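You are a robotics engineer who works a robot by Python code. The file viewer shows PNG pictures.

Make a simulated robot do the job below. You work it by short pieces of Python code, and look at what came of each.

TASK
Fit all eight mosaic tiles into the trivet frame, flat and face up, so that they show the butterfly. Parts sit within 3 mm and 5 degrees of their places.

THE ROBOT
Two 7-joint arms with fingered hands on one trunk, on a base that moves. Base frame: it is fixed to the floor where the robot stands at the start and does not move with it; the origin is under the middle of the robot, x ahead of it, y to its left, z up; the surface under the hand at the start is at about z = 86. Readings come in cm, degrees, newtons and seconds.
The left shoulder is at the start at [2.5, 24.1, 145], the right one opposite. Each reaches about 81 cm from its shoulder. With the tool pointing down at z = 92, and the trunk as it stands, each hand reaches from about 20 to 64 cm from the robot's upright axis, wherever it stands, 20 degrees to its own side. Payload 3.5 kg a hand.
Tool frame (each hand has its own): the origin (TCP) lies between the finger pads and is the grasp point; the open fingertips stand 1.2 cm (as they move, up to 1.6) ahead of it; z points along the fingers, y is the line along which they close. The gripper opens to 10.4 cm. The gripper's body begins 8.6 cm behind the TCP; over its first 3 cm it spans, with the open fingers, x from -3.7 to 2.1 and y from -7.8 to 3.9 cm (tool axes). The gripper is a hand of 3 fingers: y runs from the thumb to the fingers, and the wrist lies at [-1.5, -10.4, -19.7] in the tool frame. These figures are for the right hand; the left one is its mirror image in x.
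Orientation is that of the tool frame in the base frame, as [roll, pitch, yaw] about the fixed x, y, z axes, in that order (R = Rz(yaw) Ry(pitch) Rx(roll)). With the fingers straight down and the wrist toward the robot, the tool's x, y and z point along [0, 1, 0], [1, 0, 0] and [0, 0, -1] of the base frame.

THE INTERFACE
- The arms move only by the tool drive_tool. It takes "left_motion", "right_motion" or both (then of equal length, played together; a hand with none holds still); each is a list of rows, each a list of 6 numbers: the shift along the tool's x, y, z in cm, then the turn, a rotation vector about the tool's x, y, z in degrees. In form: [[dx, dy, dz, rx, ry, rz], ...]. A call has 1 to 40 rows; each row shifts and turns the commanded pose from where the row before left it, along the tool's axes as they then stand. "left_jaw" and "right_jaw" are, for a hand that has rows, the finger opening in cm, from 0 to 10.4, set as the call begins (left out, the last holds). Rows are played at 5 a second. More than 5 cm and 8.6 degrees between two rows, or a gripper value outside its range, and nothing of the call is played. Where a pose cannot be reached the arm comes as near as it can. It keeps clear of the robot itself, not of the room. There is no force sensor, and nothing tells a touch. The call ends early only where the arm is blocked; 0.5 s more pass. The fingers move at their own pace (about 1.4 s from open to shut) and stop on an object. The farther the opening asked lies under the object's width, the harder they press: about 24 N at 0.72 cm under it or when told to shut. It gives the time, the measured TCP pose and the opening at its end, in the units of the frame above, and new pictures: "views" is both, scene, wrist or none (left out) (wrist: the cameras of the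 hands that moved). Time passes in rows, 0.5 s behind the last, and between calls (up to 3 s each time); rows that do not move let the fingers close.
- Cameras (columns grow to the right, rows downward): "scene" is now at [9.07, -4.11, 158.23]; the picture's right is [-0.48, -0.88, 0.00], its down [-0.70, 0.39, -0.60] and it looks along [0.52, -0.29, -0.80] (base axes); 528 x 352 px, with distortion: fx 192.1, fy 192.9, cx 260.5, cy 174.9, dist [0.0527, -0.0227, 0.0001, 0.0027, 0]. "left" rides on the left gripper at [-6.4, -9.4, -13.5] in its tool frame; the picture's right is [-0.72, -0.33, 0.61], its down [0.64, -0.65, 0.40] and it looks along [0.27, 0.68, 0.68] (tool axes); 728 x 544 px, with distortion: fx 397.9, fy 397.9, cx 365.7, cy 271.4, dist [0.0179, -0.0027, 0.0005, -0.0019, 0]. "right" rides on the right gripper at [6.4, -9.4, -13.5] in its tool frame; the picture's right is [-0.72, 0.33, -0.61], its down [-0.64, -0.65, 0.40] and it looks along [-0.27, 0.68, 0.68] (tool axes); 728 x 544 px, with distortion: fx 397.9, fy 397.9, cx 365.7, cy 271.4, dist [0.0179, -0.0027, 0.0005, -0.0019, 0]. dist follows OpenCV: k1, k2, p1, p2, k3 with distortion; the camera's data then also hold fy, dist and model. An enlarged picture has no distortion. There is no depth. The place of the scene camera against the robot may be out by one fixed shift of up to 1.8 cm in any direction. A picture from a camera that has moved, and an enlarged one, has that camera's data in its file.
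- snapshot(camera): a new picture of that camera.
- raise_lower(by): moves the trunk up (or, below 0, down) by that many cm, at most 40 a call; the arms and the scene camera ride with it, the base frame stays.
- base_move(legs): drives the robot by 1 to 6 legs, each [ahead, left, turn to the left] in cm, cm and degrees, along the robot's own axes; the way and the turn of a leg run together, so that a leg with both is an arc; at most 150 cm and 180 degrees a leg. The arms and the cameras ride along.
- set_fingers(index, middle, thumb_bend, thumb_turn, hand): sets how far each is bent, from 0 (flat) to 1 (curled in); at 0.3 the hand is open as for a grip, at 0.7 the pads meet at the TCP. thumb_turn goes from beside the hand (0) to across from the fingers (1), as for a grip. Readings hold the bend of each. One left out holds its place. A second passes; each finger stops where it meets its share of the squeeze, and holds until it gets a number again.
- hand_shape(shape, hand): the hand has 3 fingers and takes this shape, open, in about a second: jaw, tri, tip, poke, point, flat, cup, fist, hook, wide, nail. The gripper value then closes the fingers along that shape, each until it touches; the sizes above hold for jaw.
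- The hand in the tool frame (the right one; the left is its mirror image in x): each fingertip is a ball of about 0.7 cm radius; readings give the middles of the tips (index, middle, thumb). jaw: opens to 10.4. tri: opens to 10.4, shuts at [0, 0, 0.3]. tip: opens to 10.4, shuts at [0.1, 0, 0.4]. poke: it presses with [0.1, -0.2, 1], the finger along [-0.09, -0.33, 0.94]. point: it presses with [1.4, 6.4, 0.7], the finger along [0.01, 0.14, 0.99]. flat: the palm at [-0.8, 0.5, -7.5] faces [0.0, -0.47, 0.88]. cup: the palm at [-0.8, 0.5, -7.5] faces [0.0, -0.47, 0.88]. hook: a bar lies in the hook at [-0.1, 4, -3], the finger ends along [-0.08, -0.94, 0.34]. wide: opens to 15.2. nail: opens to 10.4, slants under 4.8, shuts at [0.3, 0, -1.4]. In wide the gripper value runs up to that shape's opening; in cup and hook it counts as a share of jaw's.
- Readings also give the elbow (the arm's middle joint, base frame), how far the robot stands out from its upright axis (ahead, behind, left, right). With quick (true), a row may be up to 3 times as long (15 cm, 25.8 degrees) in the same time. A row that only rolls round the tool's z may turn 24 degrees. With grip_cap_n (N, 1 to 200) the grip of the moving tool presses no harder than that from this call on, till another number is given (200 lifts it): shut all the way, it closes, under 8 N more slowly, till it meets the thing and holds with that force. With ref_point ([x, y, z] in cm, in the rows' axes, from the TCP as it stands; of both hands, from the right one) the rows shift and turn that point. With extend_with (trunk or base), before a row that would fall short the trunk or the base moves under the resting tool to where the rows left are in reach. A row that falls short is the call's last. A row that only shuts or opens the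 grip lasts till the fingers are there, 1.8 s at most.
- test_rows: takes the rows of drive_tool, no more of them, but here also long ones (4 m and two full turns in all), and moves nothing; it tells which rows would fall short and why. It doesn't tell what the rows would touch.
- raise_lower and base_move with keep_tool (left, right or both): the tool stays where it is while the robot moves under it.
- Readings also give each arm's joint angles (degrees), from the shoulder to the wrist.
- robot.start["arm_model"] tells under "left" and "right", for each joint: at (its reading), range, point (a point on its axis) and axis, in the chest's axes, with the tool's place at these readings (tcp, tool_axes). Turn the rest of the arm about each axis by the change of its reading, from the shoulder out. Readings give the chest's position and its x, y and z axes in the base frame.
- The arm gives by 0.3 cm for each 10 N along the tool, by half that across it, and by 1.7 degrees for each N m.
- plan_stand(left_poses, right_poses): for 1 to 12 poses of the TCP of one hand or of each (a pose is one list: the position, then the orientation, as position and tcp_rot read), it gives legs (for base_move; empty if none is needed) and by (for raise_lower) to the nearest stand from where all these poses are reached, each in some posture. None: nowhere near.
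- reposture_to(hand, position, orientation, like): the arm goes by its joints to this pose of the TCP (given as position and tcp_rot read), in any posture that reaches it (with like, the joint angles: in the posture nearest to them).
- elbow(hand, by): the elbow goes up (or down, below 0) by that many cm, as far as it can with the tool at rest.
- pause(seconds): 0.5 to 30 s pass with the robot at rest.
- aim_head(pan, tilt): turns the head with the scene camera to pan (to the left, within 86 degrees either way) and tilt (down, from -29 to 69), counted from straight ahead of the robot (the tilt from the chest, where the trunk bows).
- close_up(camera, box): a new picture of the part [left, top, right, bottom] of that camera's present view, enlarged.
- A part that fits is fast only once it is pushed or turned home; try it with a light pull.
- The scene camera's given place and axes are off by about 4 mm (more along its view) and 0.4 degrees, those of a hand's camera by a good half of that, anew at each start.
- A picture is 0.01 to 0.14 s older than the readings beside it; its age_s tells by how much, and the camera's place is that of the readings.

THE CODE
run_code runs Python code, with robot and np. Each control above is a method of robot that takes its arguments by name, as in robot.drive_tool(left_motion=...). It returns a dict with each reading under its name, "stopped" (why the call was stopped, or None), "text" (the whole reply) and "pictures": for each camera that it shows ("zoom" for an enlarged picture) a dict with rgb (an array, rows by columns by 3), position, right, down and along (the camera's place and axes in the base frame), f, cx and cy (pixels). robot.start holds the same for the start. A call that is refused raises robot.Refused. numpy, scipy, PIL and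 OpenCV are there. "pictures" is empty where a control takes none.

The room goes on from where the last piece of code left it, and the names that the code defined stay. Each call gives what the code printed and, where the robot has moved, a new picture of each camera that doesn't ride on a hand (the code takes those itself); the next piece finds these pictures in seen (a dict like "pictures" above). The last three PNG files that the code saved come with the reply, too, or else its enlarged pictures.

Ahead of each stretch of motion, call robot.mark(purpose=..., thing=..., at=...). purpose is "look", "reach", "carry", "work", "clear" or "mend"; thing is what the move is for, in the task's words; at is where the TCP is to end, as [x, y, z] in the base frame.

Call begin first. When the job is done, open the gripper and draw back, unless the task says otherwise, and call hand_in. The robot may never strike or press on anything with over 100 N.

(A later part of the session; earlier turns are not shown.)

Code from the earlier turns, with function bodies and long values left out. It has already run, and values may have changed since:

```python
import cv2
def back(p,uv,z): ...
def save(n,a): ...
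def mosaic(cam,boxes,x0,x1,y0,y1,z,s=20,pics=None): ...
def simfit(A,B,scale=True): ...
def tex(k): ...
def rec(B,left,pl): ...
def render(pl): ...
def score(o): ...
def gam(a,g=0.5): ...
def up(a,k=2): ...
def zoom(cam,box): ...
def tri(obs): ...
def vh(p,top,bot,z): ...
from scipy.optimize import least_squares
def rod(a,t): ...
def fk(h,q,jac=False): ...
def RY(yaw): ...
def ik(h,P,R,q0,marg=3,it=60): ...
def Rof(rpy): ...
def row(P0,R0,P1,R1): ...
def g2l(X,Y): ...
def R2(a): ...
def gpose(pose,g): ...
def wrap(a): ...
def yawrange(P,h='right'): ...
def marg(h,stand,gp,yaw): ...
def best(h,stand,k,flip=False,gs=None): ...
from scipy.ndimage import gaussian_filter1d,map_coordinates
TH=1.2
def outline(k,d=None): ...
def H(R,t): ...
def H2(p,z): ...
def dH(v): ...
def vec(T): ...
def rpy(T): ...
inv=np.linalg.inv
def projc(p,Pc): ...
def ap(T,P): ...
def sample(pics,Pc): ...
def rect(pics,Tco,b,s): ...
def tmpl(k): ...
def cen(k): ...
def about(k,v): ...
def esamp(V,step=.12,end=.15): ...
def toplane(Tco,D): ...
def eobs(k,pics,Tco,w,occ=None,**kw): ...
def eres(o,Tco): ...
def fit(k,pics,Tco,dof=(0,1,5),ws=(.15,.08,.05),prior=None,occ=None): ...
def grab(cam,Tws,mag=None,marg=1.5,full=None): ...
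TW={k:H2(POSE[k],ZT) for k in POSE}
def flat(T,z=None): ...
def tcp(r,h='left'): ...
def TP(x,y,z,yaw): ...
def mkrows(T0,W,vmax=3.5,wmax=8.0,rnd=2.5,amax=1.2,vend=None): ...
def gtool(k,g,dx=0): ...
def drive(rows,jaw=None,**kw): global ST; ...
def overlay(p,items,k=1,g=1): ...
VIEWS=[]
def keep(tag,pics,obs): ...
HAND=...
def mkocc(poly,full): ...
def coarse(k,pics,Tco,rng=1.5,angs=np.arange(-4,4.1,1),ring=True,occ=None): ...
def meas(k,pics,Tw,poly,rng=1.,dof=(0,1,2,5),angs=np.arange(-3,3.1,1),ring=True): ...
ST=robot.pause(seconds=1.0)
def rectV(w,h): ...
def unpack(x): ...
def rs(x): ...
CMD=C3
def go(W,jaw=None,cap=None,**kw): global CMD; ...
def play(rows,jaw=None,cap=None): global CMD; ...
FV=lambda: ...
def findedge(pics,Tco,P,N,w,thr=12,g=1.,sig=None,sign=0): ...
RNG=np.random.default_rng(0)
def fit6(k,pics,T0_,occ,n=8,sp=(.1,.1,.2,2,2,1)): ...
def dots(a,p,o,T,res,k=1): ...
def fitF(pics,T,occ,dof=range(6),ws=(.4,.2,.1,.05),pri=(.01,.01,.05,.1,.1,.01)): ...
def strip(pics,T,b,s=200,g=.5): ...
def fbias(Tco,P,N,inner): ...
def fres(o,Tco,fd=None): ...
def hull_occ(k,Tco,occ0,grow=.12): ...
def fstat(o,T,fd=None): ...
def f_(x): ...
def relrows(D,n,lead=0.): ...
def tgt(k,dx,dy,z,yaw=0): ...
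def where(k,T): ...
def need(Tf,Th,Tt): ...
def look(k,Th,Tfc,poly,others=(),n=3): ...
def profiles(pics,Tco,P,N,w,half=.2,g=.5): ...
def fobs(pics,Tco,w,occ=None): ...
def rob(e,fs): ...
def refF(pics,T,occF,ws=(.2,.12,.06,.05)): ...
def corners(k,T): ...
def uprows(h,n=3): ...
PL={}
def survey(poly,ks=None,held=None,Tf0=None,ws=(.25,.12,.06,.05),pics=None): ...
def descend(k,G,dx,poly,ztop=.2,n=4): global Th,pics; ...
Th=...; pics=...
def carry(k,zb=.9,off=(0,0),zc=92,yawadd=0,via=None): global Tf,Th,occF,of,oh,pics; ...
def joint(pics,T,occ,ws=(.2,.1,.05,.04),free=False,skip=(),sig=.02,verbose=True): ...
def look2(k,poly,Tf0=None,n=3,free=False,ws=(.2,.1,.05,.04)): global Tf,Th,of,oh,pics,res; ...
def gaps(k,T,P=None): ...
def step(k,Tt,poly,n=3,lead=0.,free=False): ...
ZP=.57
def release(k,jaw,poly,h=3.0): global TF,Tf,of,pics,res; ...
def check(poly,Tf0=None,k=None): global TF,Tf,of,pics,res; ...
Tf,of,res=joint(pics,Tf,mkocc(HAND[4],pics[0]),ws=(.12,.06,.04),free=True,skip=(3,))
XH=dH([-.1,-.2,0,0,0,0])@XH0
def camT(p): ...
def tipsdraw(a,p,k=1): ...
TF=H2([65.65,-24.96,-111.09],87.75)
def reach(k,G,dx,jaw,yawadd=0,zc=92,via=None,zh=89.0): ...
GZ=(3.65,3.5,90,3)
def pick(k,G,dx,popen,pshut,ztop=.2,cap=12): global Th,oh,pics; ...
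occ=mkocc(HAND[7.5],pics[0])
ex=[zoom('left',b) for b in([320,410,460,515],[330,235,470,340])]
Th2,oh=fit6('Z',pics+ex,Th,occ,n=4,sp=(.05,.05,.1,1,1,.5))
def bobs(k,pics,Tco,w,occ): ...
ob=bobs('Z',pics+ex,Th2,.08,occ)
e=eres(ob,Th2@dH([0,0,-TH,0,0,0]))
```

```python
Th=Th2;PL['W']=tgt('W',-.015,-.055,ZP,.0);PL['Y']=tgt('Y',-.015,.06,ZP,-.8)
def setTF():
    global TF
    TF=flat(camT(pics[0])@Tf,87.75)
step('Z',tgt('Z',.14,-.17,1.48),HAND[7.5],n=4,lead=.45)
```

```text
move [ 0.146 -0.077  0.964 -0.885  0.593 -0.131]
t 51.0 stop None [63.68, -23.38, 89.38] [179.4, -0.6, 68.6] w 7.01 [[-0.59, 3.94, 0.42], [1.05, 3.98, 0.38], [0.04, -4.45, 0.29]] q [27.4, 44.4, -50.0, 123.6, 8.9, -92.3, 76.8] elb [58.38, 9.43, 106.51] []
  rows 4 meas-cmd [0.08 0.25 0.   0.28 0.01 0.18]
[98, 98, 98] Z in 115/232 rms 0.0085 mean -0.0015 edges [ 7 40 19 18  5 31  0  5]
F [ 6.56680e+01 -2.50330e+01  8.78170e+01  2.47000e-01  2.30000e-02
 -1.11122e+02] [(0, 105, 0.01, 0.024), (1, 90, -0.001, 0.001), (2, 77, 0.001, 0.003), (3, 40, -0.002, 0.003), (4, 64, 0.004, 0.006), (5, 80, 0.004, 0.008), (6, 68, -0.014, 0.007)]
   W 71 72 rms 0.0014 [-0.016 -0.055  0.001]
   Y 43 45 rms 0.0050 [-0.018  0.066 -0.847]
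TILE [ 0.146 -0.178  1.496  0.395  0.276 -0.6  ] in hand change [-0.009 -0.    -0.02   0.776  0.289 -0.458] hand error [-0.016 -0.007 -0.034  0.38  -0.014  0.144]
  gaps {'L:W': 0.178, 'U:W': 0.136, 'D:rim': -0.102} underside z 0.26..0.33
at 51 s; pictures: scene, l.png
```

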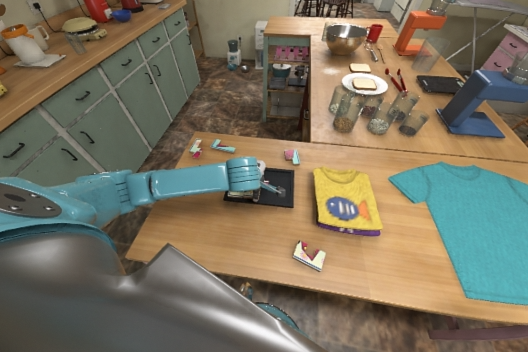

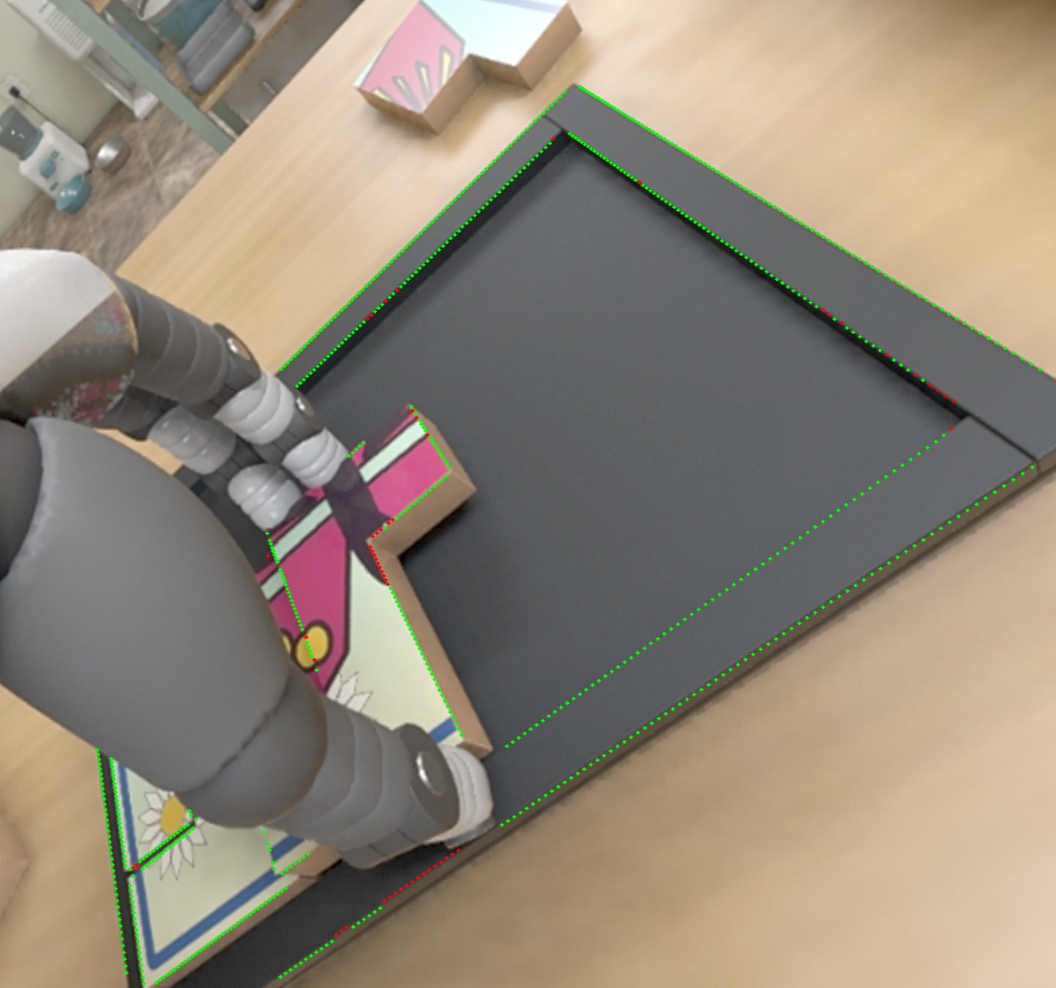

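```python
def texref(k,pics,T,occ,s=80):
    V=outline(k);b=[V[:,0].min()-.3,V[:,0].max()+.3,V[:,1].min()-.3,V[:,1].max()+.3];I,ok=rect(pics,T,b,s)
    A,B=np.meshgrid(b[0]+(np.arange(I.shape[1])+.5)/s,b[3]-(np.arange(I.shape[0])+.5)/s);Q=np.stack([A,B],-1)
    M=np.zeros(I.shape[:2],np.uint8);Vi=outline(k,.12);cv2.fillPoly(M,[np.round(np.c_[(Vi[:,0]-b[0])*s,(b[3]-Vi[:,1])*s]).astype(np.int32)],1)
    M=(M>0)&ok&~occ(ap(T,Q));M=cv2.erode(M.astype(np.uint8),np.ones((5,5),np.uint8))>0
    I=cv2.GaussianBlur(I,(0,0),1.);g=np.linalg.norm(np.dstack([cv2.Sobel(I,cv2.CV_32F,1,0),cv2.Sobel(I,cv2.CV_32F,0,1)]),axis=2)/8
    gx=cv2.Sobel(I,cv2.CV_32F,1,0);gy=cv2.Sobel(I,cv2.CV_32F,0,1);c=np.argmax(gx**2+gy**2,2)
    j,i=np.nonzero(M&(g>14)&(g>=cv2.dilate(g,np.ones((3,3)))*.93));n=np.c_[gx[j,i,c[j,i]],-gy[j,i,c[j,i]]];n/=np.linalg.norm(n,axis=1)[:,None]
    sel=RNG.permutation(len(j))[:500];P=Q[j,i][sel];N=n[sel]
    off,ok,_=findedge2(pics,T,P,N,.02,None);P=(P+off[:,None]*N)[ok];N=N[ok]
    return dict(k=k,P=P,N=N,dirc=findedge2(pics,T,P,N,.01,None)[2])
def findedge2(pics,Tco,P,N,w,dirc):
    ds=.005;sig=.018;n=int((w+4*sig)/ds);ss=np.arange(-n,n+1)*ds;Tn=np.c_[-N[:,1],N[:,0]]
    Q=P[:,None,None]+ss[None,:,None,None]*N[:,None,None]+np.linspace(-.015,.015,3)[None,None,:,None]*Tn[:,None,None]
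    C,ok=sample(pics,ap(Tco,Q));C=C.mean(2);ok=ok.all((1,2));D=gaussian_filter1d(C,sig/ds,axis=1,order=1)*(sig/ds)*2.5
    G=np.linalg.norm(D,axis=2) if dirc is None else (D*dirc[:,None]).sum(2)
    pk=(G>=np.roll(G,1,1))&(G>=np.roll(G,-1,1))&(abs(ss)<=w);j=np.clip(np.argmax(G*pk*np.exp(-.5*(ss/w)**2),1),1,len(ss)-2);r_=np.arange(len(P))
    a,b,c=G[r_,j-1],G[r_,j],G[r_,j+1];off=ss[j]+ds*np.clip(.5*(a-c)/np.minimum(a-2*b+c,-1e-9),-1,1);d=D[r_,j]
    return off,ok&(b>25)&pk[r_,j],d/np.maximum(np.linalg.norm(d,axis=1),1e-6)[:,None]
def tobs(ref,pics,T,w,occ):
    off,ok,_=findedge2(pics,T,ref['P'],ref['N'],w,ref['dirc']);ok&=~occ(ap(T,ref['P']));D=ap(T,ref['P']+off[:,None]*ref['N'])
    return dict(k=ref['k'],D=(D/D[:,2:])[ok],P=ref['P'][ok],N=ref['N'][ok])
def track(ref,pics,T,occ,ws=(.12,.06,.03,.03)):
    k=ref['k'];T0_=T
    for w in ws:
        o=tobs(ref,pics,T,w,occ);oe=eobs(k,pics,T,max(w,.04),occ);fs=max(w/6,.005)
        f=lambda x:(lambda T1:np.r_[rob(eres(o,T1),fs),rob(eres(oe,T1),fs)*.6,vec(inv(T0_)@T1)[3:5]*.01])(T@about(k,x))
        T=T@about(k,least_squares(f,np.zeros(6),loss='soft_l1',f_scale=fs*2).x)
    e=eres(o,T);e2=eres(oe,T);print('track',k,(abs(e)<.01).sum(),len(ref['P']),'rms %.4f'%np.sqrt(np.mean(e[abs(e)<.02]**2)),'edges',(abs(e2)<.02).sum(),len(e2));return T,oe
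REF={}
occ=mkocc(HAND[7.5],ex[0]|{'f':1}) if False else mkocc(HAND[7.5],pics[0])
REF['Z']=texref('Z',ex,Th2,occ)
T,oe=track(REF['Z'],pics,Th2,occ);print(where('Z',inv(Th2)@T).round(3),where('Z',inv(Tf)@T).round(3));gaps('Z',inv(Tf)@T)
Tf3,of3,res3=joint(pics,Tf,hull_occ('Z',T,occ,.08),ws=(.05,.04),skip=(0,));print(where('Z',inv(Tf3)@T).round(3))
```

```text
track Z 499 499 rms 0.0019 edges 122 126
[-0.002  0.005 -0.003  0.068 -0.025 -0.022] [ 0.153 -0.173  1.513 -0.314 -0.035 -0.162]
  gaps {'L:W': 0.22, 'U:W': 0.174, 'D:rim': -0.103} underside z 0.29..0.33
F [ 6.56680e+01 -2.50330e+01  8.78160e+01  2.46000e-01  2.40000e-02
 -1.11121e+02] [(0, 105, 0.01, 0.024), (1, 90, -0.001, 0.001), (2, 77, 0.001, 0.003), (3, 40, -0.002, 0.003), (4, 64, 0.004, 0.005), (5, 80, 0.004, 0.008), (6, 68, -0.014, 0.007)]
   W 71 72 rms 0.0014 [-0.016 -0.055  0.002]
   Y 43 45 rms 0.0049 [-0.018  0.065 -0.847]
[ 0.153 -0.173  1.513 -0.314 -0.036 -0.163]
at 51 s; pictures: none, as the robot has not moved
```

```python
Th=T
def look2(k,poly,Tf0=None,n=4,free=False,ws=(.2,.1,.05,.04),new=False,skip=()):
    global Tf,Th,pics,of,oh,res
    full=robot.snapshot(camera='left')['pictures']['left'];Tc=camT(full);Tf0=inv(Tc)@TF if Tf0 is None else Tf0
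    pics=grab('left',[(Tc@Th,outline(k))],marg=.8,full=full,mag=3.4)+grab('left',[(Tc@Tf0,FV())],marg=.8,full=full,mag=2.6)[1:];occ=mkocc(poly,full);Th0=Th
    if new or k not in REF:
        Th,oh=fit6(k,pics,Th,occ,n=n,sp=(.05,.05,.1,1.5,1.5,.5));REF[k]=texref(k,pics,Th,occ)
        if new=='track':pass
    else: Th,oh=track(REF[k],pics,Th,occ,ws=(.2,.1,.05,.03,.03))
    occ=hull_occ(k,Th,occ,.08)
    Tf,of,res=joint(pics,Tf0,occ,free=free,ws=ws,skip=skip)
    print('TILE',where(k,inv(Tf)@Th).round(3),'in hand change',where(k,inv(Th0)@Th).round(3),'hand error',vec(XH@Tf0@inv(Tf)@inv(XH)).round(3));gaps(k,inv(Tf)@Th)
    print('  tips in frame',ap(inv(Tf)@inv(XH),np.array(ST['left_fingertips'])).round(2).tolist())
    a=dots(up(gam(pics[0]['rgb'],.6),2).copy(),pics[0],of,Tf,fres,2);a=dots(a,pics[0],oh,Th,eres,2)
    for kk,(T,o) in res.items(): a=dots(a,pics[0],o,Tf@T,eres,2)
    save('l.png',a[100:,400:])
def step2(k,Ta,Tb,poly,na=2,nb=3,free=False):
    "sideways to Ta, then straight down to Tb, in one call"
    Da=need(Tf,Th,Ta);D=need(Tf,Th,Tb);print('move',vec(Da).round(3),vec(D).round(3))
    robot.mark(purpose='carry',thing='mosaic tile (%s shape)'%k,at=[float(x) for x in(CMD@D)[:3,3]])
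    play(relrows(Da,na)+relrows(inv(Da)@D,nb));look2(k,poly,inv(XH)@inv(D)@XH@Tf,free=free)
step2('Z',tgt('Z',.02,-.025,1.42),tgt('Z',.0,-.025,.9),HAND[7.5],na=3,nb=3)
```

```text
move [ 0.134  0.147  0.094 -0.312  0.038 -0.165] [ 0.149  0.141  0.614 -0.312  0.038 -0.165]
t 52.7 stop None [63.88, -23.23, 88.82] [179.0, -0.5, 69.0] w 7.0 [[-0.59, 3.94, 0.42], [1.05, 3.98, 0.38], [-0.09, -4.55, 0.25]] q [26.9, 44.4, -50.0, 122.9, 8.1, -91.5, 77.2] elb [58.19, 9.07, 106.44] []
  rows 6 meas-cmd [ 0.14  0.24 -0.05  0.2  -0.13 -0.05]
track Z 499 499 rms 0.0023 edges 125 126
F [ 6.56900e+01 -2.49680e+01  8.77570e+01  1.70000e-01 -1.00000e-02
 -1.11095e+02] [(0, 101, 0.015, 0.027), (1, 87, -0.001, 0.002), (2, 77, 0.002, 0.002), (3, 40, -0.002, 0.001), (4, 63, 0.009, 0.006), (5, 80, 0.001, 0.006), (6, 69, -0.018, 0.004)]
   W 73 74 rms 0.0037 [-0.016 -0.051  0.041]
   Y 46 48 rms 0.0045 [-0.018  0.065 -0.849]
TILE [-0.02  -0.008  1.014 -0.011 -0.169  0.581] in hand change [ 0.015 -0.006 -0.012  0.019 -0.101  0.261] hand error [ 0.038  0.027 -0.125  0.032 -0.064 -0.321]
  gaps {'L:W': 0.025, 'U:W': 0.032, 'D:rim': 0.035} underside z -0.20..-0.18
  tips in frame [[-0.31, 1.77, 0.78], [-1.95, 1.81, 0.83], [-0.8, -6.72, 0.83]]
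at 53 s; pictures: scene, l.png
```

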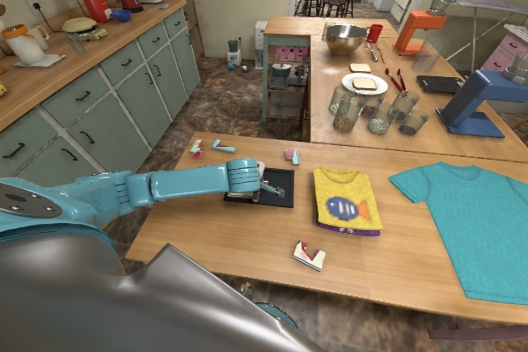

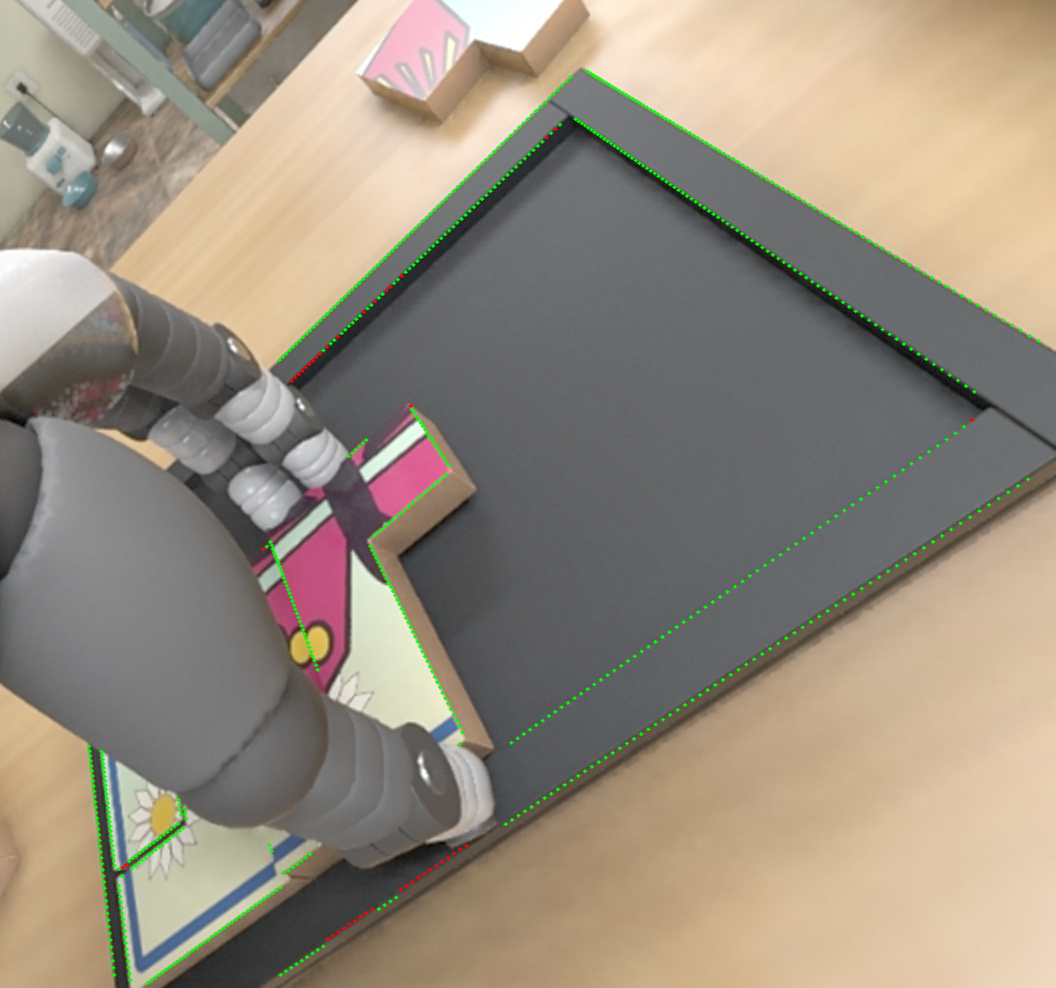

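```python
HAND[8]=[(0,218),(230,170),(268,187),(325,212),(372,260),(372,284),(338,310),(322,308),(348,374),(400,412),(428,414),(455,460),(455,488),(425,498),(375,490),(295,452),(187,388),(155,444),(31,544),(0,544)]
release('Z',8.3,HAND[8])
```

```text
t 54.7 stop None [63.86, -23.33, 91.76] [178.9, -0.6, 69.0] w 8.42 [[-0.57, 4.88, 0.43], [1.13, 4.86, 0.39], [0.01, -5.09, 0.28]] q [28.9, 44.7, -48.0, 126.8, 10.8, -96.3, 75.9] elb [58.72, 9.15, 107.05] []
  rows 4 meas-cmd [ 0.04  0.25  0.01  0.1  -0.03 -0.05]
F [ 6.56370e+01 -2.50100e+01  8.77370e+01  1.55000e-01 -2.80000e-02
 -1.11067e+02] [(0, 106, 0.005, 0.014), (1, 87, -0.001, 0.001), (2, 78, 0.001, 0.002), (3, 32, -0.001, 0.002), (4, 62, -0.001, 0.004), (5, 80, 0.014, 0.006), (6, 69, -0.01, 0.01)]
   W 114 123 rms 0.0059 [-0.015 -0.038  0.083]
   Y 28 30 rms 0.0042 [-0.025  0.081 -0.684]
   Z 109 136 rms 0.0073 [-0.035  0.012 -0.288]
[103, 103] Z in 127/232 rms 0.0094 mean -0.0005 edges [10 40 19 18  9 40]
6-dof [-0.055  0.043  0.515  0.393  0.188 -0.4  ]
at 55 s; pictures: scene, l.png
```

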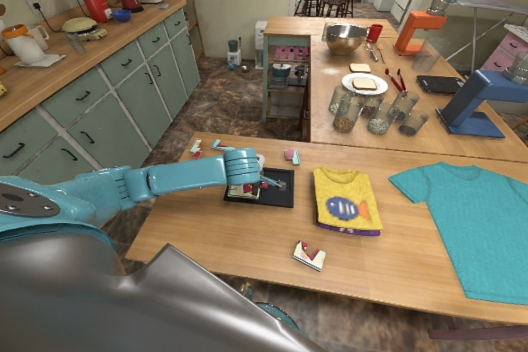

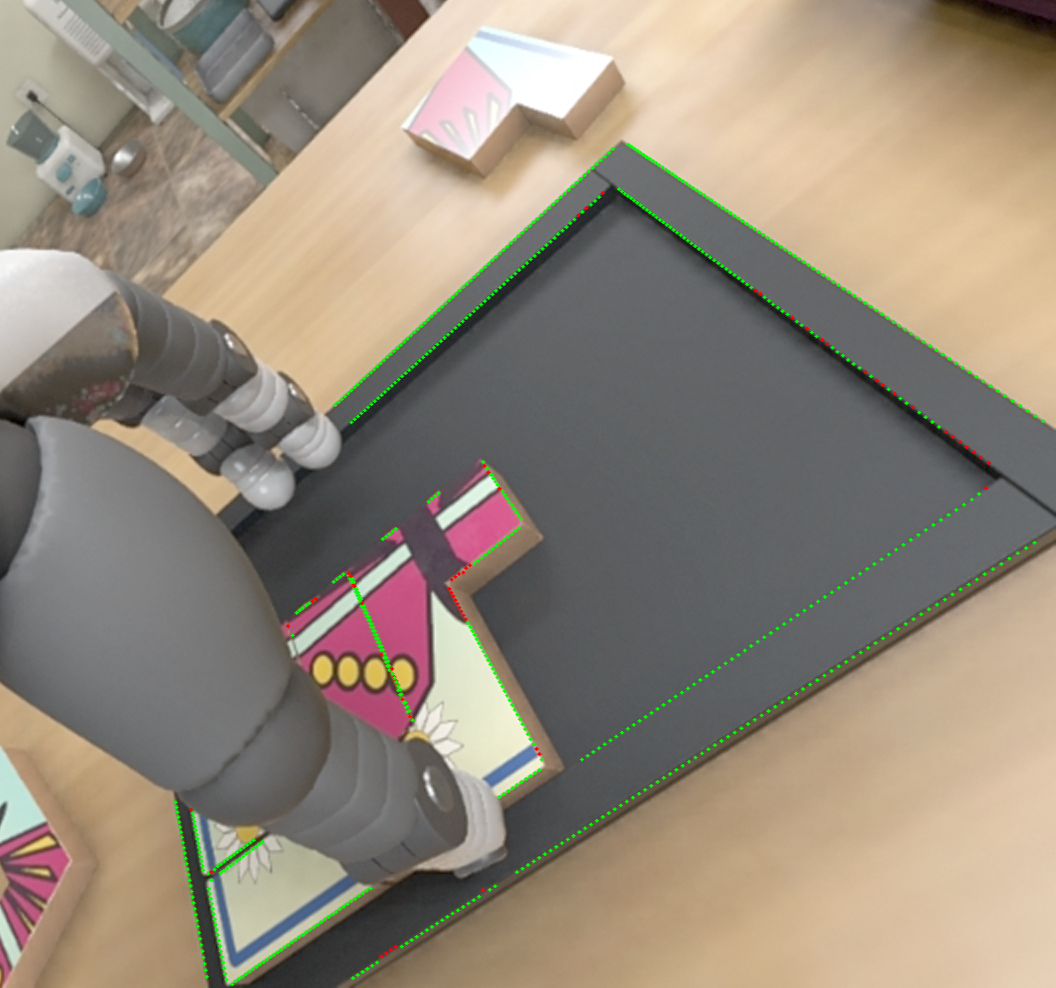

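```python
for kk in res: PL[kk]=res[kk][0]
def merge(a,b): return dict(k=a['k'],**{f:np.vstack([a[f],b[f]]) for f in('P','N','dirc')})
def refview(tag,k,poly):
    v=[v for v in VIEWS if v['tag']==tag][0];pp=v['pics'];occ=mkocc(poly,pp[0]);o=[o for o in v['obs'] if o['k']==k][0]
    Tg={'Wdone':TF@PL['W']}.get(tag,TW[k]);T=inv(camT(pp[0]))@Tg
    T=T@about(k,least_squares(lambda x:np.r_[eres(o,T@about(k,x)),x[3:5]*.3],np.zeros(6),loss='soft_l1',f_scale=.01).x)
    T,o=fit(k,pp,T,dof=(0,1,2,5),ws=(.05,.04),occ=occ);r_=texref(k,pp,T,occ);print(tag,o['stat'],len(r_['P']));return r_
REF['W']=refview('Wdone','W',HAND[6]);REF['Y']=refview('Yhover','Y',HAND[5])
def joint(pics,T,occ,ws=(.2,.1,.05,.04),free=False,skip=(),sig=.02,verbose=True):
    Tc=camT(pics[0]);ks=list(PL);P={k:PL[k].copy() for k in ks}
    for w in ws:
        oc=occ
        for k in ks: oc=hull_occ(k,T@P[k],oc,.1)
        o=fobs(pics,T,w,oc);inner=o['I']>=4;_,s=fbias(T,toplane(T,o['D']),o['N'],inner)
        wt=np.where(inner,np.where(s>0,.4,.7),np.where(s>0,.1,1.));wt[np.isin(o['I'],skip)]=0
        ot={k:eobs(k,pics,T@P[k],min(w,.12),occ) for k in ks};tt={k:tobs(REF[k],pics,T@P[k],min(w,.15),occ) for k in ks}
        kk=[k for k in ks if len(ot[k]['D'])+len(tt[k]['D'])>12]
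        def un(x): return T@dH(x[:6]),{k:PL[k]@about(k,[x[6+3*i],x[7+3*i],0,0,0,x[8+3*i]]) for i,k in enumerate(kk)}
        def r_(x):
            T1,P1=un(x);n=(Tc@T1)[:3,2];fs=max(w/8,.006)
            return np.concatenate([rob(fres(o,T1),fs)*wt,np.degrees(n[:2])*(1 if w>.06 else .2),[((Tc@T1)[2,3]-TF[2,3])*(.7 if w>.06 else .1)],x[:6]*.003,x[6:]*np.tile([1,1,.06],len(kk))*(.04/sig if (not free or w>.1) else .05)]+[rob(eres(ot[k],T1@P1[k]),fs)*.4 for k in kk]+[rob(eres(tt[k],T1@P1[k]),fs)*.7 for k in kk])
        T,P1=un(least_squares(r_,np.zeros(6+3*len(kk))).x);P.update(P1)
    if verbose:
        print('F',rpy(Tc@T).round(3),fstat(o,T))
        for k in kk:
            e=eres(ot[k],T@P[k]);e2=eres(tt[k],T@P[k]);print('  ',k,'edges %d/%d tex %d/%d'%((abs(e)<.02).sum(),len(e),(abs(e2)<.015).sum(),len(e2)),where(k,P[k])[[0,1,5]].round(3))
    return T,o,{k:(P[k],ot[k]) for k in kk}
Tf,of,res=joint(pics,Tf,mkocc(HAND[8],pics[0]),free=True)
for kk in res: PL[kk]=res[kk][0]
GU=(5.5,4.5,-90,1);g=rpy(TW['U']@gtool('U',GU));gp=rpy(TF@gtool('U',GU));print(g,gp)
Wp=[[g[0],g[1],93,g[5]],[g[0],g[1],87.4,g[5]],[g[0],g[1],92,g[5]],[gp[0],gp[1],92,gp[5]],[gp[0],gp[1],88.5,gp[5]]]
rows=mkrows(CMD,Wp,amax=4,vmax=15,wmax=25);print(len(rows),robot.test_rows(left_motion=rows)['text'])
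def simpath(W,q=None):
    C=H(np.array(ST['chest axes']).T,ST['chest position']);q=np.array(ST['left_joint angles']) if q is None else q;T=CMD.copy();out=[]
    for w in W:
        for x in mkrows(T,[w],amax=3):
            T=T@dH(np.array(x));Tt=inv(C)@T;q,e,pts=ik('left',Tt[:3,3],Tt[:3,:3],q,marg=5)
        print(np.round(w,1),q.round(0),round(e,2),'elbow',ap(C,pts[3]).round(0),'wrist',ap(C,pts[5]).round(0))
simpath(Wp)
```

```text
Wdone W in 150/228 rms 0.0088 mean -0.0004 500
Yhover Y in 181/232 rms 0.0042 mean -0.0014 500
F [ 6.56380e+01 -2.50060e+01  8.77380e+01  1.22000e-01 -7.60000e-02
 -1.11094e+02] [(0, 106, 0.004, 0.012), (1, 87, -0.001, 0.0), (2, 78, 0.001, 0.003), (3, 32, -0.001, 0.001), (4, 62, 0.003, 0.004), (5, 80, 0.017, 0.007), (6, 69, -0.009, 0.008)]
   W edges 115/121 tex 437/437 [-0.014 -0.038  0.157]
   Y edges 27/30 tex 68/69 [-0.02   0.086 -0.723]
   Z edges 86/133 tex 473/473 [-0.016 -0.002  0.308]
[  39.65481589  -31.22708389   87.2        -180.            0.
 -130.68917793] [  59.63554085  -26.65964146   87.75       -180.            0.
 -111.09      ]
13 every row is in reach
left fingertips at the last pose, as now bent (base frame): [[55.5, -24.4, 88.1], [54.9, -26.0, 88.1], [64.5, -28.5, 88.2]]
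[  39.7  -31.2   93.  -130.7] [ 67.  11. -82.  90.  99. -98. -98.] 0.0 elbow [ 58. -14. 113.] wrist [ 47. -39. 113.]
[  39.7  -31.2   87.4 -130.7] [  62.   10.  -86.   83.   94.  -94. -104.] 0.0 elbow [ 57. -14. 111.] wrist [ 47. -39. 107.]
[  39.7  -31.2   92.  -130.7] [ 66.  11. -83.  89.  98. -97. -99.] 0.0 elbow [ 58. -14. 113.] wrist [ 47. -39. 112.]
[  59.6  -26.7   92.  -111.1] [  68.   32.  -76.   76.  102. -100. -114.] 0.0 elbow [ 64.  -5. 116.] wrist [ 69. -32. 112.]
[  59.6  -26.7   88.5 -111.1] [  66.   30.  -77.   71.  100.  -97. -118.] 0.0 elbow [ 63.  -5. 114.] wrist [ 69. -32. 108.]
at 55 s; pictures: scene
```

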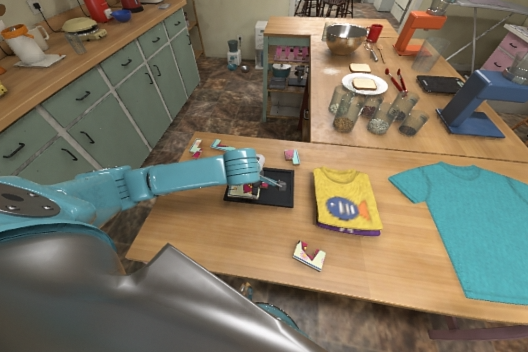

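```python
reach('U',GU,0,4.4,yawadd=-360,zc=92.5)
```

```text
[  39.65  -31.23   87.2  -180.      0.   -130.69] [  59.64  -26.66   87.75 -180.      0.   -111.09]
t 61.0 stop None [39.96, -31.09, 88.94] [179.9, -0.1, -131.0] w 4.34 [[-0.64, 2.95, 0.42], [1.12, 2.96, 0.43], [0.08, -3.03, 0.25]] q [63.0, 10.4, -83.9, 84.9, 95.1, -95.7, -102.6] elb [57.51, -13.47, 111.71] []
  rows 29 meas-cmd [-0.3  -0.14  0.06 -0.1   0.1   0.31]
at 61 s; pictures: scene, l.png
```

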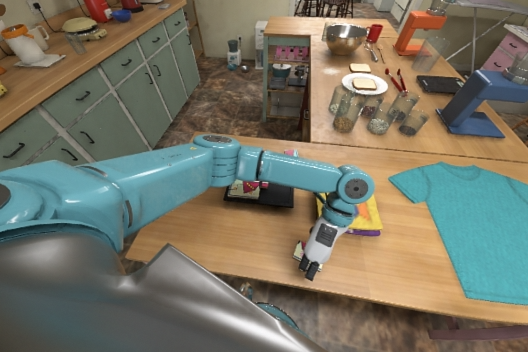

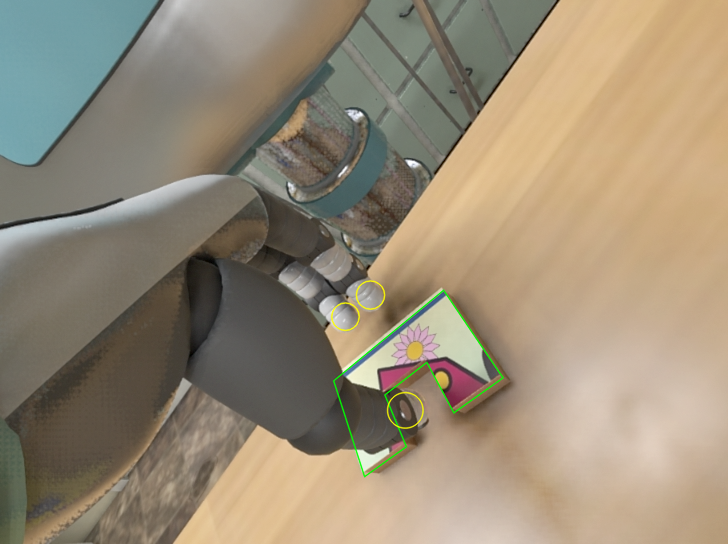

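```python
pick('U',GU,0,HAND[5],HAND[3],ztop=.35)
```

```text
0.89 U in 150/231 rms 0.0076 mean -0.0006 [ 40.295 -31.772  87.235] [   0.     0.  -130.8]
moved [-0.   -0.16  0.04 -0.    0.   -0.11]
move [ 0.16  0.28  1.38  0.06 -0.13 -0.17]
t 62.0 stop None [39.45, -31.18, 87.68] [179.9, -0.1, -130.9] w 4.34 [[-0.64, 2.95, 0.42], [1.12, 2.96, 0.43], [0.08, -3.03, 0.25]] q [61.7, 9.9, -84.6, 83.8, 93.8, -94.6, -103.4] elb [56.97, -13.11, 110.81] []
  rows 4 meas-cmd [-0.07 -0.21 -0.06 -0.16  0.23  0.39]
0.88 U in 145/231 rms 0.0065 mean -0.0008 [ 40.386 -31.724  87.124] [   0.      0.   -130.66]
grip point in tool [-0.04 -0.11  0.45 -0.04 -0.08 -0.15]
t 63.5 stop None [39.45, -31.18, 87.7] [179.9, -0.1, -130.9] w 1.99 [[-0.57, 1.44, 0.36], [1.12, 1.5, 0.43], [0.02, -1.84, 0.33]] q [61.7, 9.9, -84.6, 83.9, 93.8, -94.6, -103.3] elb [56.97, -13.11, 110.81] []
  rows 1 meas-cmd [-0.07 -0.21 -0.08 -0.16  0.23  0.39]
[113, 113, 113, 113] U in 126/231 rms 0.0063 mean -0.0019 edges [22  8 18  2  5 16 18 37]
GRIPPED; grip point in tool [-0.02 -0.26  0.47 -0.06  0.18 -0.24]
at 64 s; pictures: scene, l.png
```

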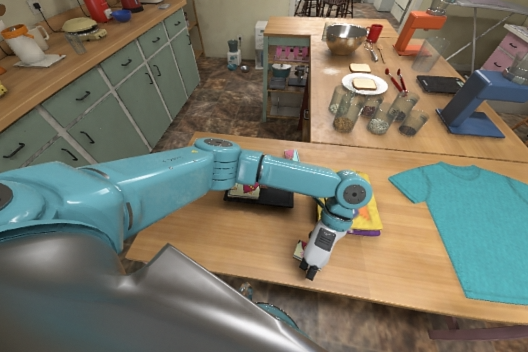

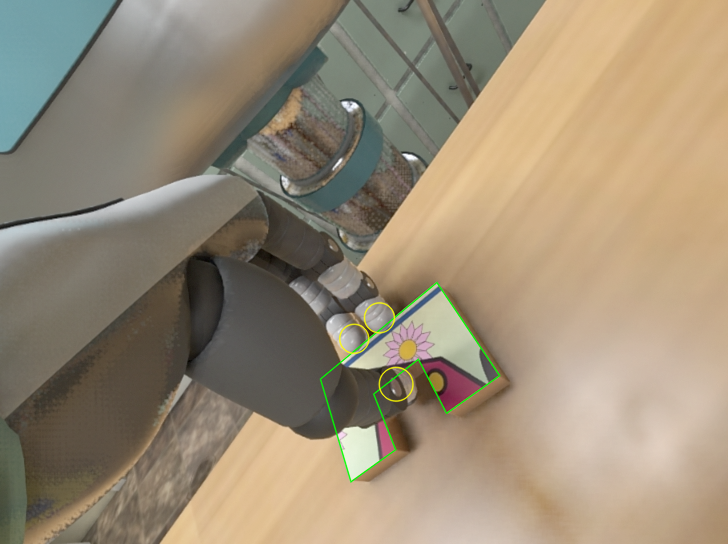

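```python
REF['U']=texref('U',pics,Th,mkocc(HAND[3],pics[0]))
robot.mark(purpose='carry',thing='mosaic tile (U shape)',at=[59.6,-26.7,88.9])
play(uprows(1.0,2))
pics=grab('left',[(camT(pics[0])@Th,outline('U'))],marg=1.5);Th0=Th;Th,oh=track(REF['U'],pics,Th,mkocc(HAND[3],pics[0]),ws=(.3,.15,.08,.04,.03))
print(where('U',inv(Th0)@Th).round(3),vec(XH@Th@gtool('U',GU)).round(2))
z2=zoom('left',[310,265,530,430]);save('z2.png',tipsdraw(overlay(z2,[(Th,outline('U'),(0,255,0))],g=.7),z2))
```

```text
t 64.4 stop None [39.63, -31.05, 88.74] [179.9, -0.1, -130.9] w 1.43 [[-0.54, 0.63, 0.19], [1.12, 0.87, 0.26], [-0.1, -0.53, 0.05]] q [62.4, 10.3, -84.0, 85.3, 94.6, -95.4, -102.2] elb [57.16, -13.4, 111.07] []
  rows 2 meas-cmd [-0.28 -0.26 -0.12 -0.16  0.23  0.39]
track U 50 500 rms 0.0094 edges 12 24
[-0.214  0.343  0.771 11.35  -3.86  -1.405] [-0.25 -0.62 -0.11 11.24  4.14  0.76]
at 65 s; pictures: scene, z2.png
```

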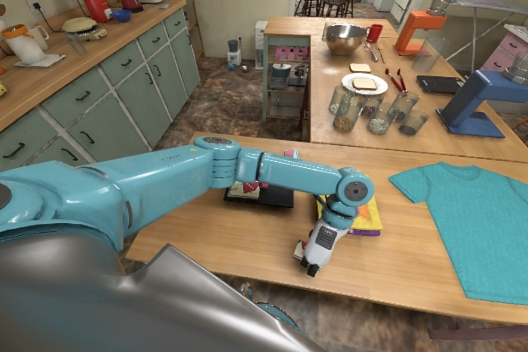

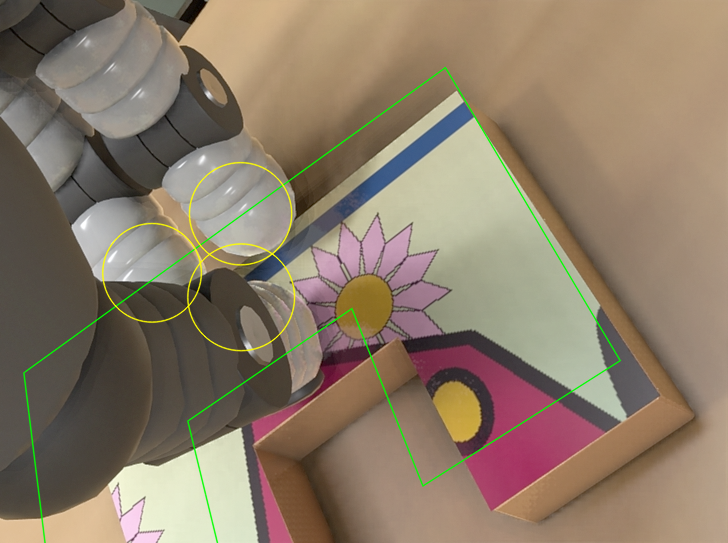

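```python
HAND[0]=[(0,215),(230,170),(268,187),(335,222),(372,272),(402,320),(400,350),(410,375),(400,392),(360,410),(320,425),(280,418),(187,386),(154,443),(30,544),(0,544)]
D=descend('U',GU,0,HAND[0],.14)@dH([0,.2,0,0,0,0])
robot.mark(purpose='mend',thing='mosaic tile (U shape)',at=[float(x) for x in (CMD@D)[:3,3]])
play([[0]*6]+relrows(D,4,.4),jaw=4.4)
pics=grab('left',[(TW['U'],outline('U'))],marg=1.2);T,o=meas('U',pics,TW['U'],HAND[5],rng=.5);Th=inv(camT(pics[0]))@T
e=vec(XH@Th@gtool('U',GU));print('grip point in tool',e.round(2))
if abs(e[0])<.2 and abs(e[1])<.5 and .03<e[2]<.25:
    play([[0]*6],jaw=0,cap=12)
    pics=grab('left',[(TW['U'],outline('U'))],marg=1.2);Th,oh=fit6('U',pics,Th,mkocc(HAND[3],pics[0]),n=4);print('GRIPPED; grip point in tool',vec(XH@Th@gtool('U',GU)).round(2))
z2=zoom('left',[310,265,530,430]);save('z2.png',tipsdraw(overlay(z2,[(Th,outline('U'),(0,255,0))],g=.7),z2))
```

```text
0.75 U in 171/231 rms 0.0077 mean -0.0020 [ 40.631 -32.028  87.081] [   0.      0.   -130.97]
moved [-0.03  0.42 -0.15  0.    0.   -0.18]
move [-0.   -0.36  1.29 -0.01  0.05  0.17]
t 67.0 stop None [39.73, -31.29, 87.47] [179.9, -0.1, -130.9] w 4.35 [[-0.61, 2.89, 0.39], [1.06, 2.93, 0.38], [0.01, -2.98, 0.37]] q [61.6, 9.7, -84.5, 82.9, 93.6, -94.8, -104.1] elb [56.85, -13.3, 110.78] []
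  rows 5 meas-cmd [-0.16 -0.33 -0.13 -0.15  0.18  0.21]
0.89 U in 147/231 rms 0.0066 mean -0.0012 [ 40.516 -31.974  87.184] [   0.      0.   -131.08]
grip point in tool [-0.03 -0.12  0.2  -0.   -0.07  0.24]
t 68.5 stop None [39.74, -31.3, 87.46] [179.9, -0.1, -130.9] w 1.99 [[-0.62, 1.56, 0.45], [1.11, 1.71, 0.37], [-0.06, -1.79, 0.32]] q [61.6, 9.7, -84.5, 83.0, 93.6, -94.8, -104.1] elb [56.85, -13.3, 110.78] []
  rows 1 meas-cmd [-0.16 -0.35 -0.12 -0.15  0.18  0.21]
[105, 105, 105, 105] U in 119/231 rms 0.0067 mean -0.0023 edges [18  6 18  0  7 17 18 37]
GRIPPED; grip point in tool [-0.02 -0.15  0.2   0.    0.11 -0.37]
at 69 s; pictures: scene, z2.png
```

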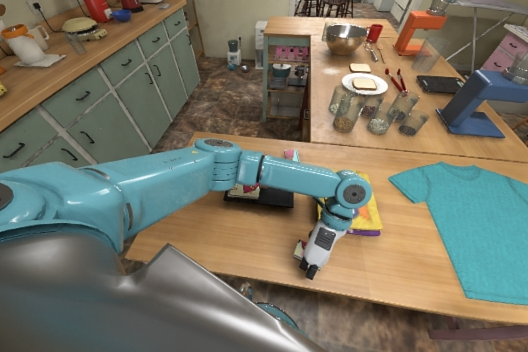

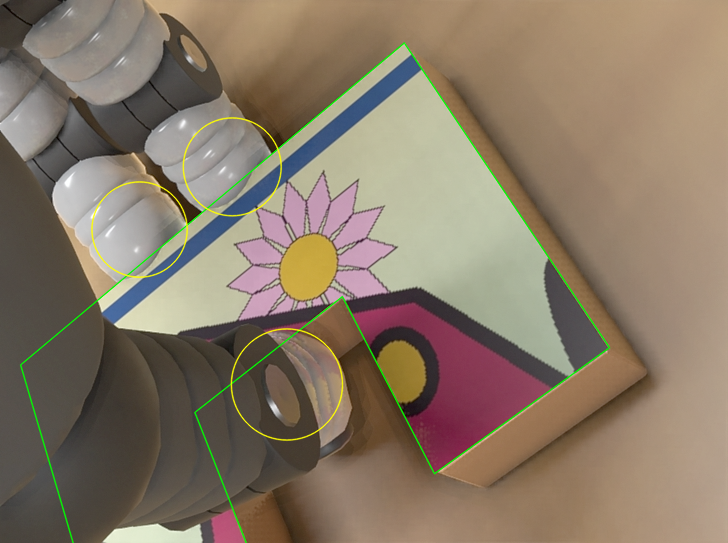

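```python
REF['U']=texref('U',pics,Th,mkocc(HAND[3],pics[0]))
carry('U',zb=.7,off=(.25,-.15));look2('U',HAND[3],new=True,free=True)
```

```text
to [ 5.9000e+01 -2.6770e+01  9.0330e+01  1.8000e+02  1.1000e-01 -1.1146e+02] -111.46333368715733
t 71.2 stop None [59.26, -26.88, 90.29] [-180.0, 0.0, -111.5] w 1.93 [[-0.62, 1.56, 0.45], [1.19, 1.59, 0.41], [-0.06, -1.79, 0.32]] q [66.3, 30.6, -75.7, 73.6, 100.0, -99.2, -115.9] elb [63.48, -4.76, 115.04] []
  rows 11 meas-cmd [ 0.01 -0.28  0.04  0.    0.    0.04]
[107, 107, 107, 107] U in 115/231 rms 0.0050 mean -0.0009 edges [18  6 18  0  5 16 18 34]
F [ 6.56850e+01 -2.49310e+01  8.76100e+01 -3.10000e-02 -5.00000e-02
 -1.11137e+02] [(0, 74, 0.0, 0.001), (1, 26, -0.001, 0.002), (3, 17, 0.0, 0.001), (5, 23, 0.014, 0.005)]
   W edges 209/227 tex 499/499 [ 0.006 -0.08   0.222]
   Y edges 78/78 tex 264/264 [ 0.018  0.041 -0.964]
   Z edges 192/228 tex 263/268 [-0.006 -0.029  0.199]
TILE [ 0.281 -0.129  2.341  0.31  -0.14  -0.453] in hand change [ 0.013 -0.006 -0.009  0.262 -0.107 -0.252] hand error [ 0.047  0.02  -0.134  0.031 -0.051 -0.047]
  gaps {'L:Z': 0.32, 'U:Z': 0.129, 'D:rim': -0.072} underside z 1.12..1.16
  tips in frame [[3.4, -6.82, 2.09], [5.21, -6.87, 2.13], [3.99, -3.48, 2.23]]
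at 71 s; pictures: scene, l.png
```

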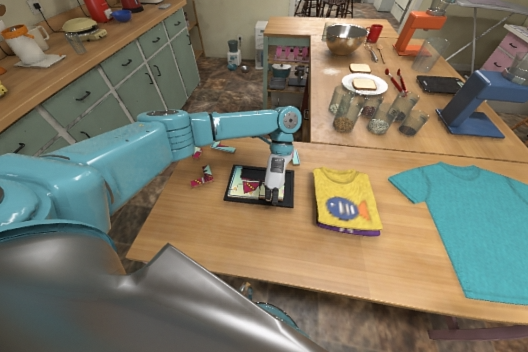

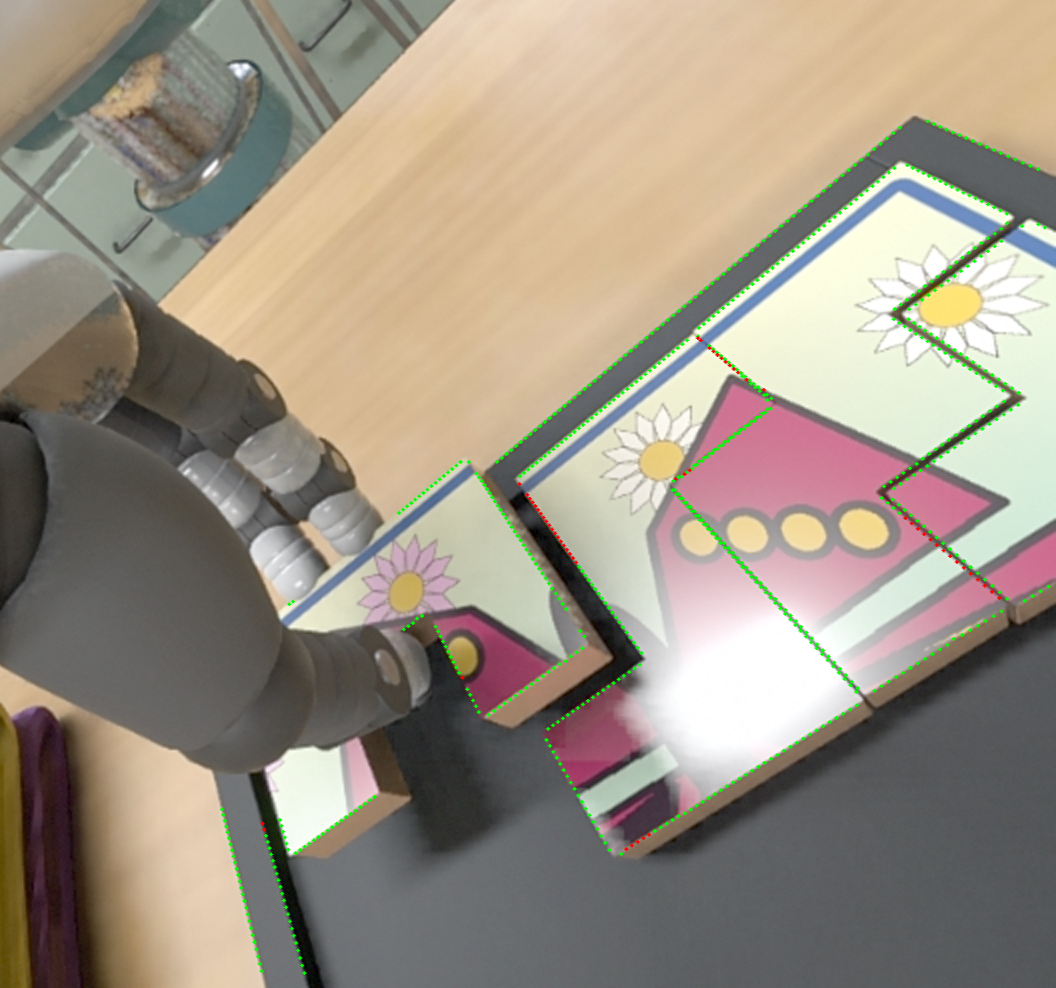

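```python
PL['W']=tgt('W',-.005,-.06,ZP,.18);PL['Y']=tgt('Y',0,.06,ZP,-.9);PL['Z']=tgt('Z',-.012,-.015,ZP,.22)
step('U',tgt('U',.16,-.13,1.42),HAND[3],n=4,lead=.45)
```

```text
move [-0.11   0.001  0.915 -0.312 -0.139 -0.452]
t 72.3 stop None [59.23, -26.76, 89.36] [179.7, 0.0, -111.2] w 1.93 [[-0.62, 1.56, 0.45], [1.19, 1.59, 0.41], [-0.06, -1.79, 0.32]] q [65.4, 30.4, -75.7, 72.5, 99.8, -98.6, -116.6] elb [63.1, -5.16, 114.19] []
  rows 4 meas-cmd [ 0.02 -0.21  0.05  0.01  0.14  0.19]
track U 500 500 rms 0.0003 edges 116 120
F [ 6.57000e+01 -2.48480e+01  8.76790e+01  6.20000e-02  2.60000e-02
 -1.11218e+02] [(0, 73, -0.002, 0.001), (1, 27, -0.0, 0.004), (3, 16, 0.005, 0.001), (5, 24, 0.014, 0.006)]
   W edges 204/226 tex 485/487 [-0.001 -0.075  0.268]
   Y edges 76/76 tex 260/260 [ 0.007  0.047 -0.893]
   Z edges 201/228 tex 271/271 [-0.014 -0.02   0.213]
TILE [ 0.164 -0.25   1.508 -0.2   -0.222  0.105] in hand change [-0.     0.     0.     0.007  0.003  0.004] hand error [ 0.005  0.119 -0.091 -0.207  0.226 -0.099]
  gaps {'L:Z': 0.233, 'U:Z': 0.305, 'D:rim': -0.181} underside z 0.28..0.33
  tips in frame [[3.31, -6.95, 1.28], [5.12, -6.98, 1.32], [3.87, -3.6, 1.39]]
at 72 s; pictures: scene, l.png
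```

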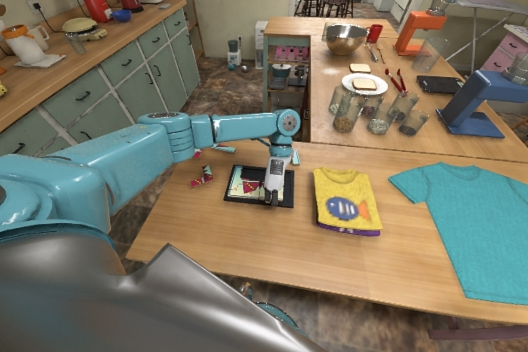

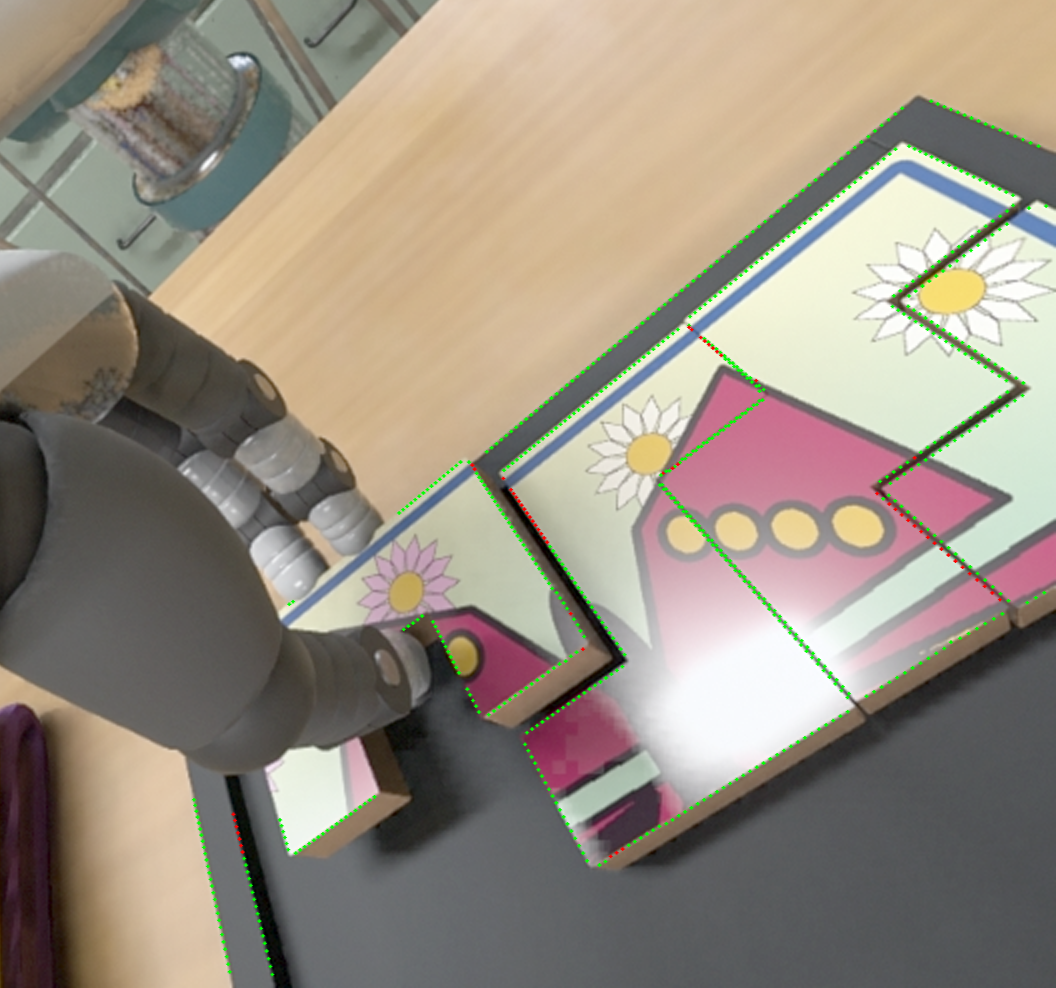

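```python
step2('U',tgt('U',.12,-.005,1.42),tgt('U',.12,-.005,.88),HAND[3],na=3,nb=3)
```

```text
move [-0.045 -0.245  0.09   0.2   -0.223  0.103] [-0.045 -0.249  0.63   0.2   -0.223  0.103]
t 73.9 stop None [59.48, -26.87, 88.79] [-179.9, 0.5, -111.2] w 1.93 [[-0.62, 1.56, 0.45], [1.19, 1.59, 0.41], [-0.06, -1.79, 0.32]] q [65.2, 29.8, -76.0, 71.2, 98.9, -98.5, -117.3] elb [62.88, -5.33, 114.22] []
  rows 6 meas-cmd [ 0.08 -0.24 -0.01  0.21 -0.14  0.09]
track U 500 500 rms 0.0006 edges 118 120
F [ 6.57160e+01 -2.49200e+01  8.77290e+01  8.70000e-02 -2.80000e-02
 -1.11078e+02] [(0, 88, -0.002, 0.002), (1, 29, -0.001, 0.003), (3, 19, 0.004, 0.001), (5, 24, 0.016, 0.005)]
   W edges 204/227 tex 496/496 [-0.002 -0.077  0.248]
   Y edges 84/84 tex 283/283 [ 0.008  0.044 -0.909]
   Z edges 153/169 tex 282/283 [-0.013 -0.017  0.31 ]
TILE [0.04  0.046 0.962 0.266 0.387 0.154] in hand change [-0.002 -0.002  0.     0.011  0.073  0.112] hand error [-0.076 -0.051 -0.076  0.254 -0.315 -0.043]
  gaps {'L:Z': 0.091, 'U:Z': 0.009, 'D:rim': 0.121} underside z -0.27..-0.20
  tips in frame [[3.18, -6.65, 0.72], [4.99, -6.68, 0.75], [3.75, -3.3, 0.85]]
at 74 s; pictures: scene, l.png
```

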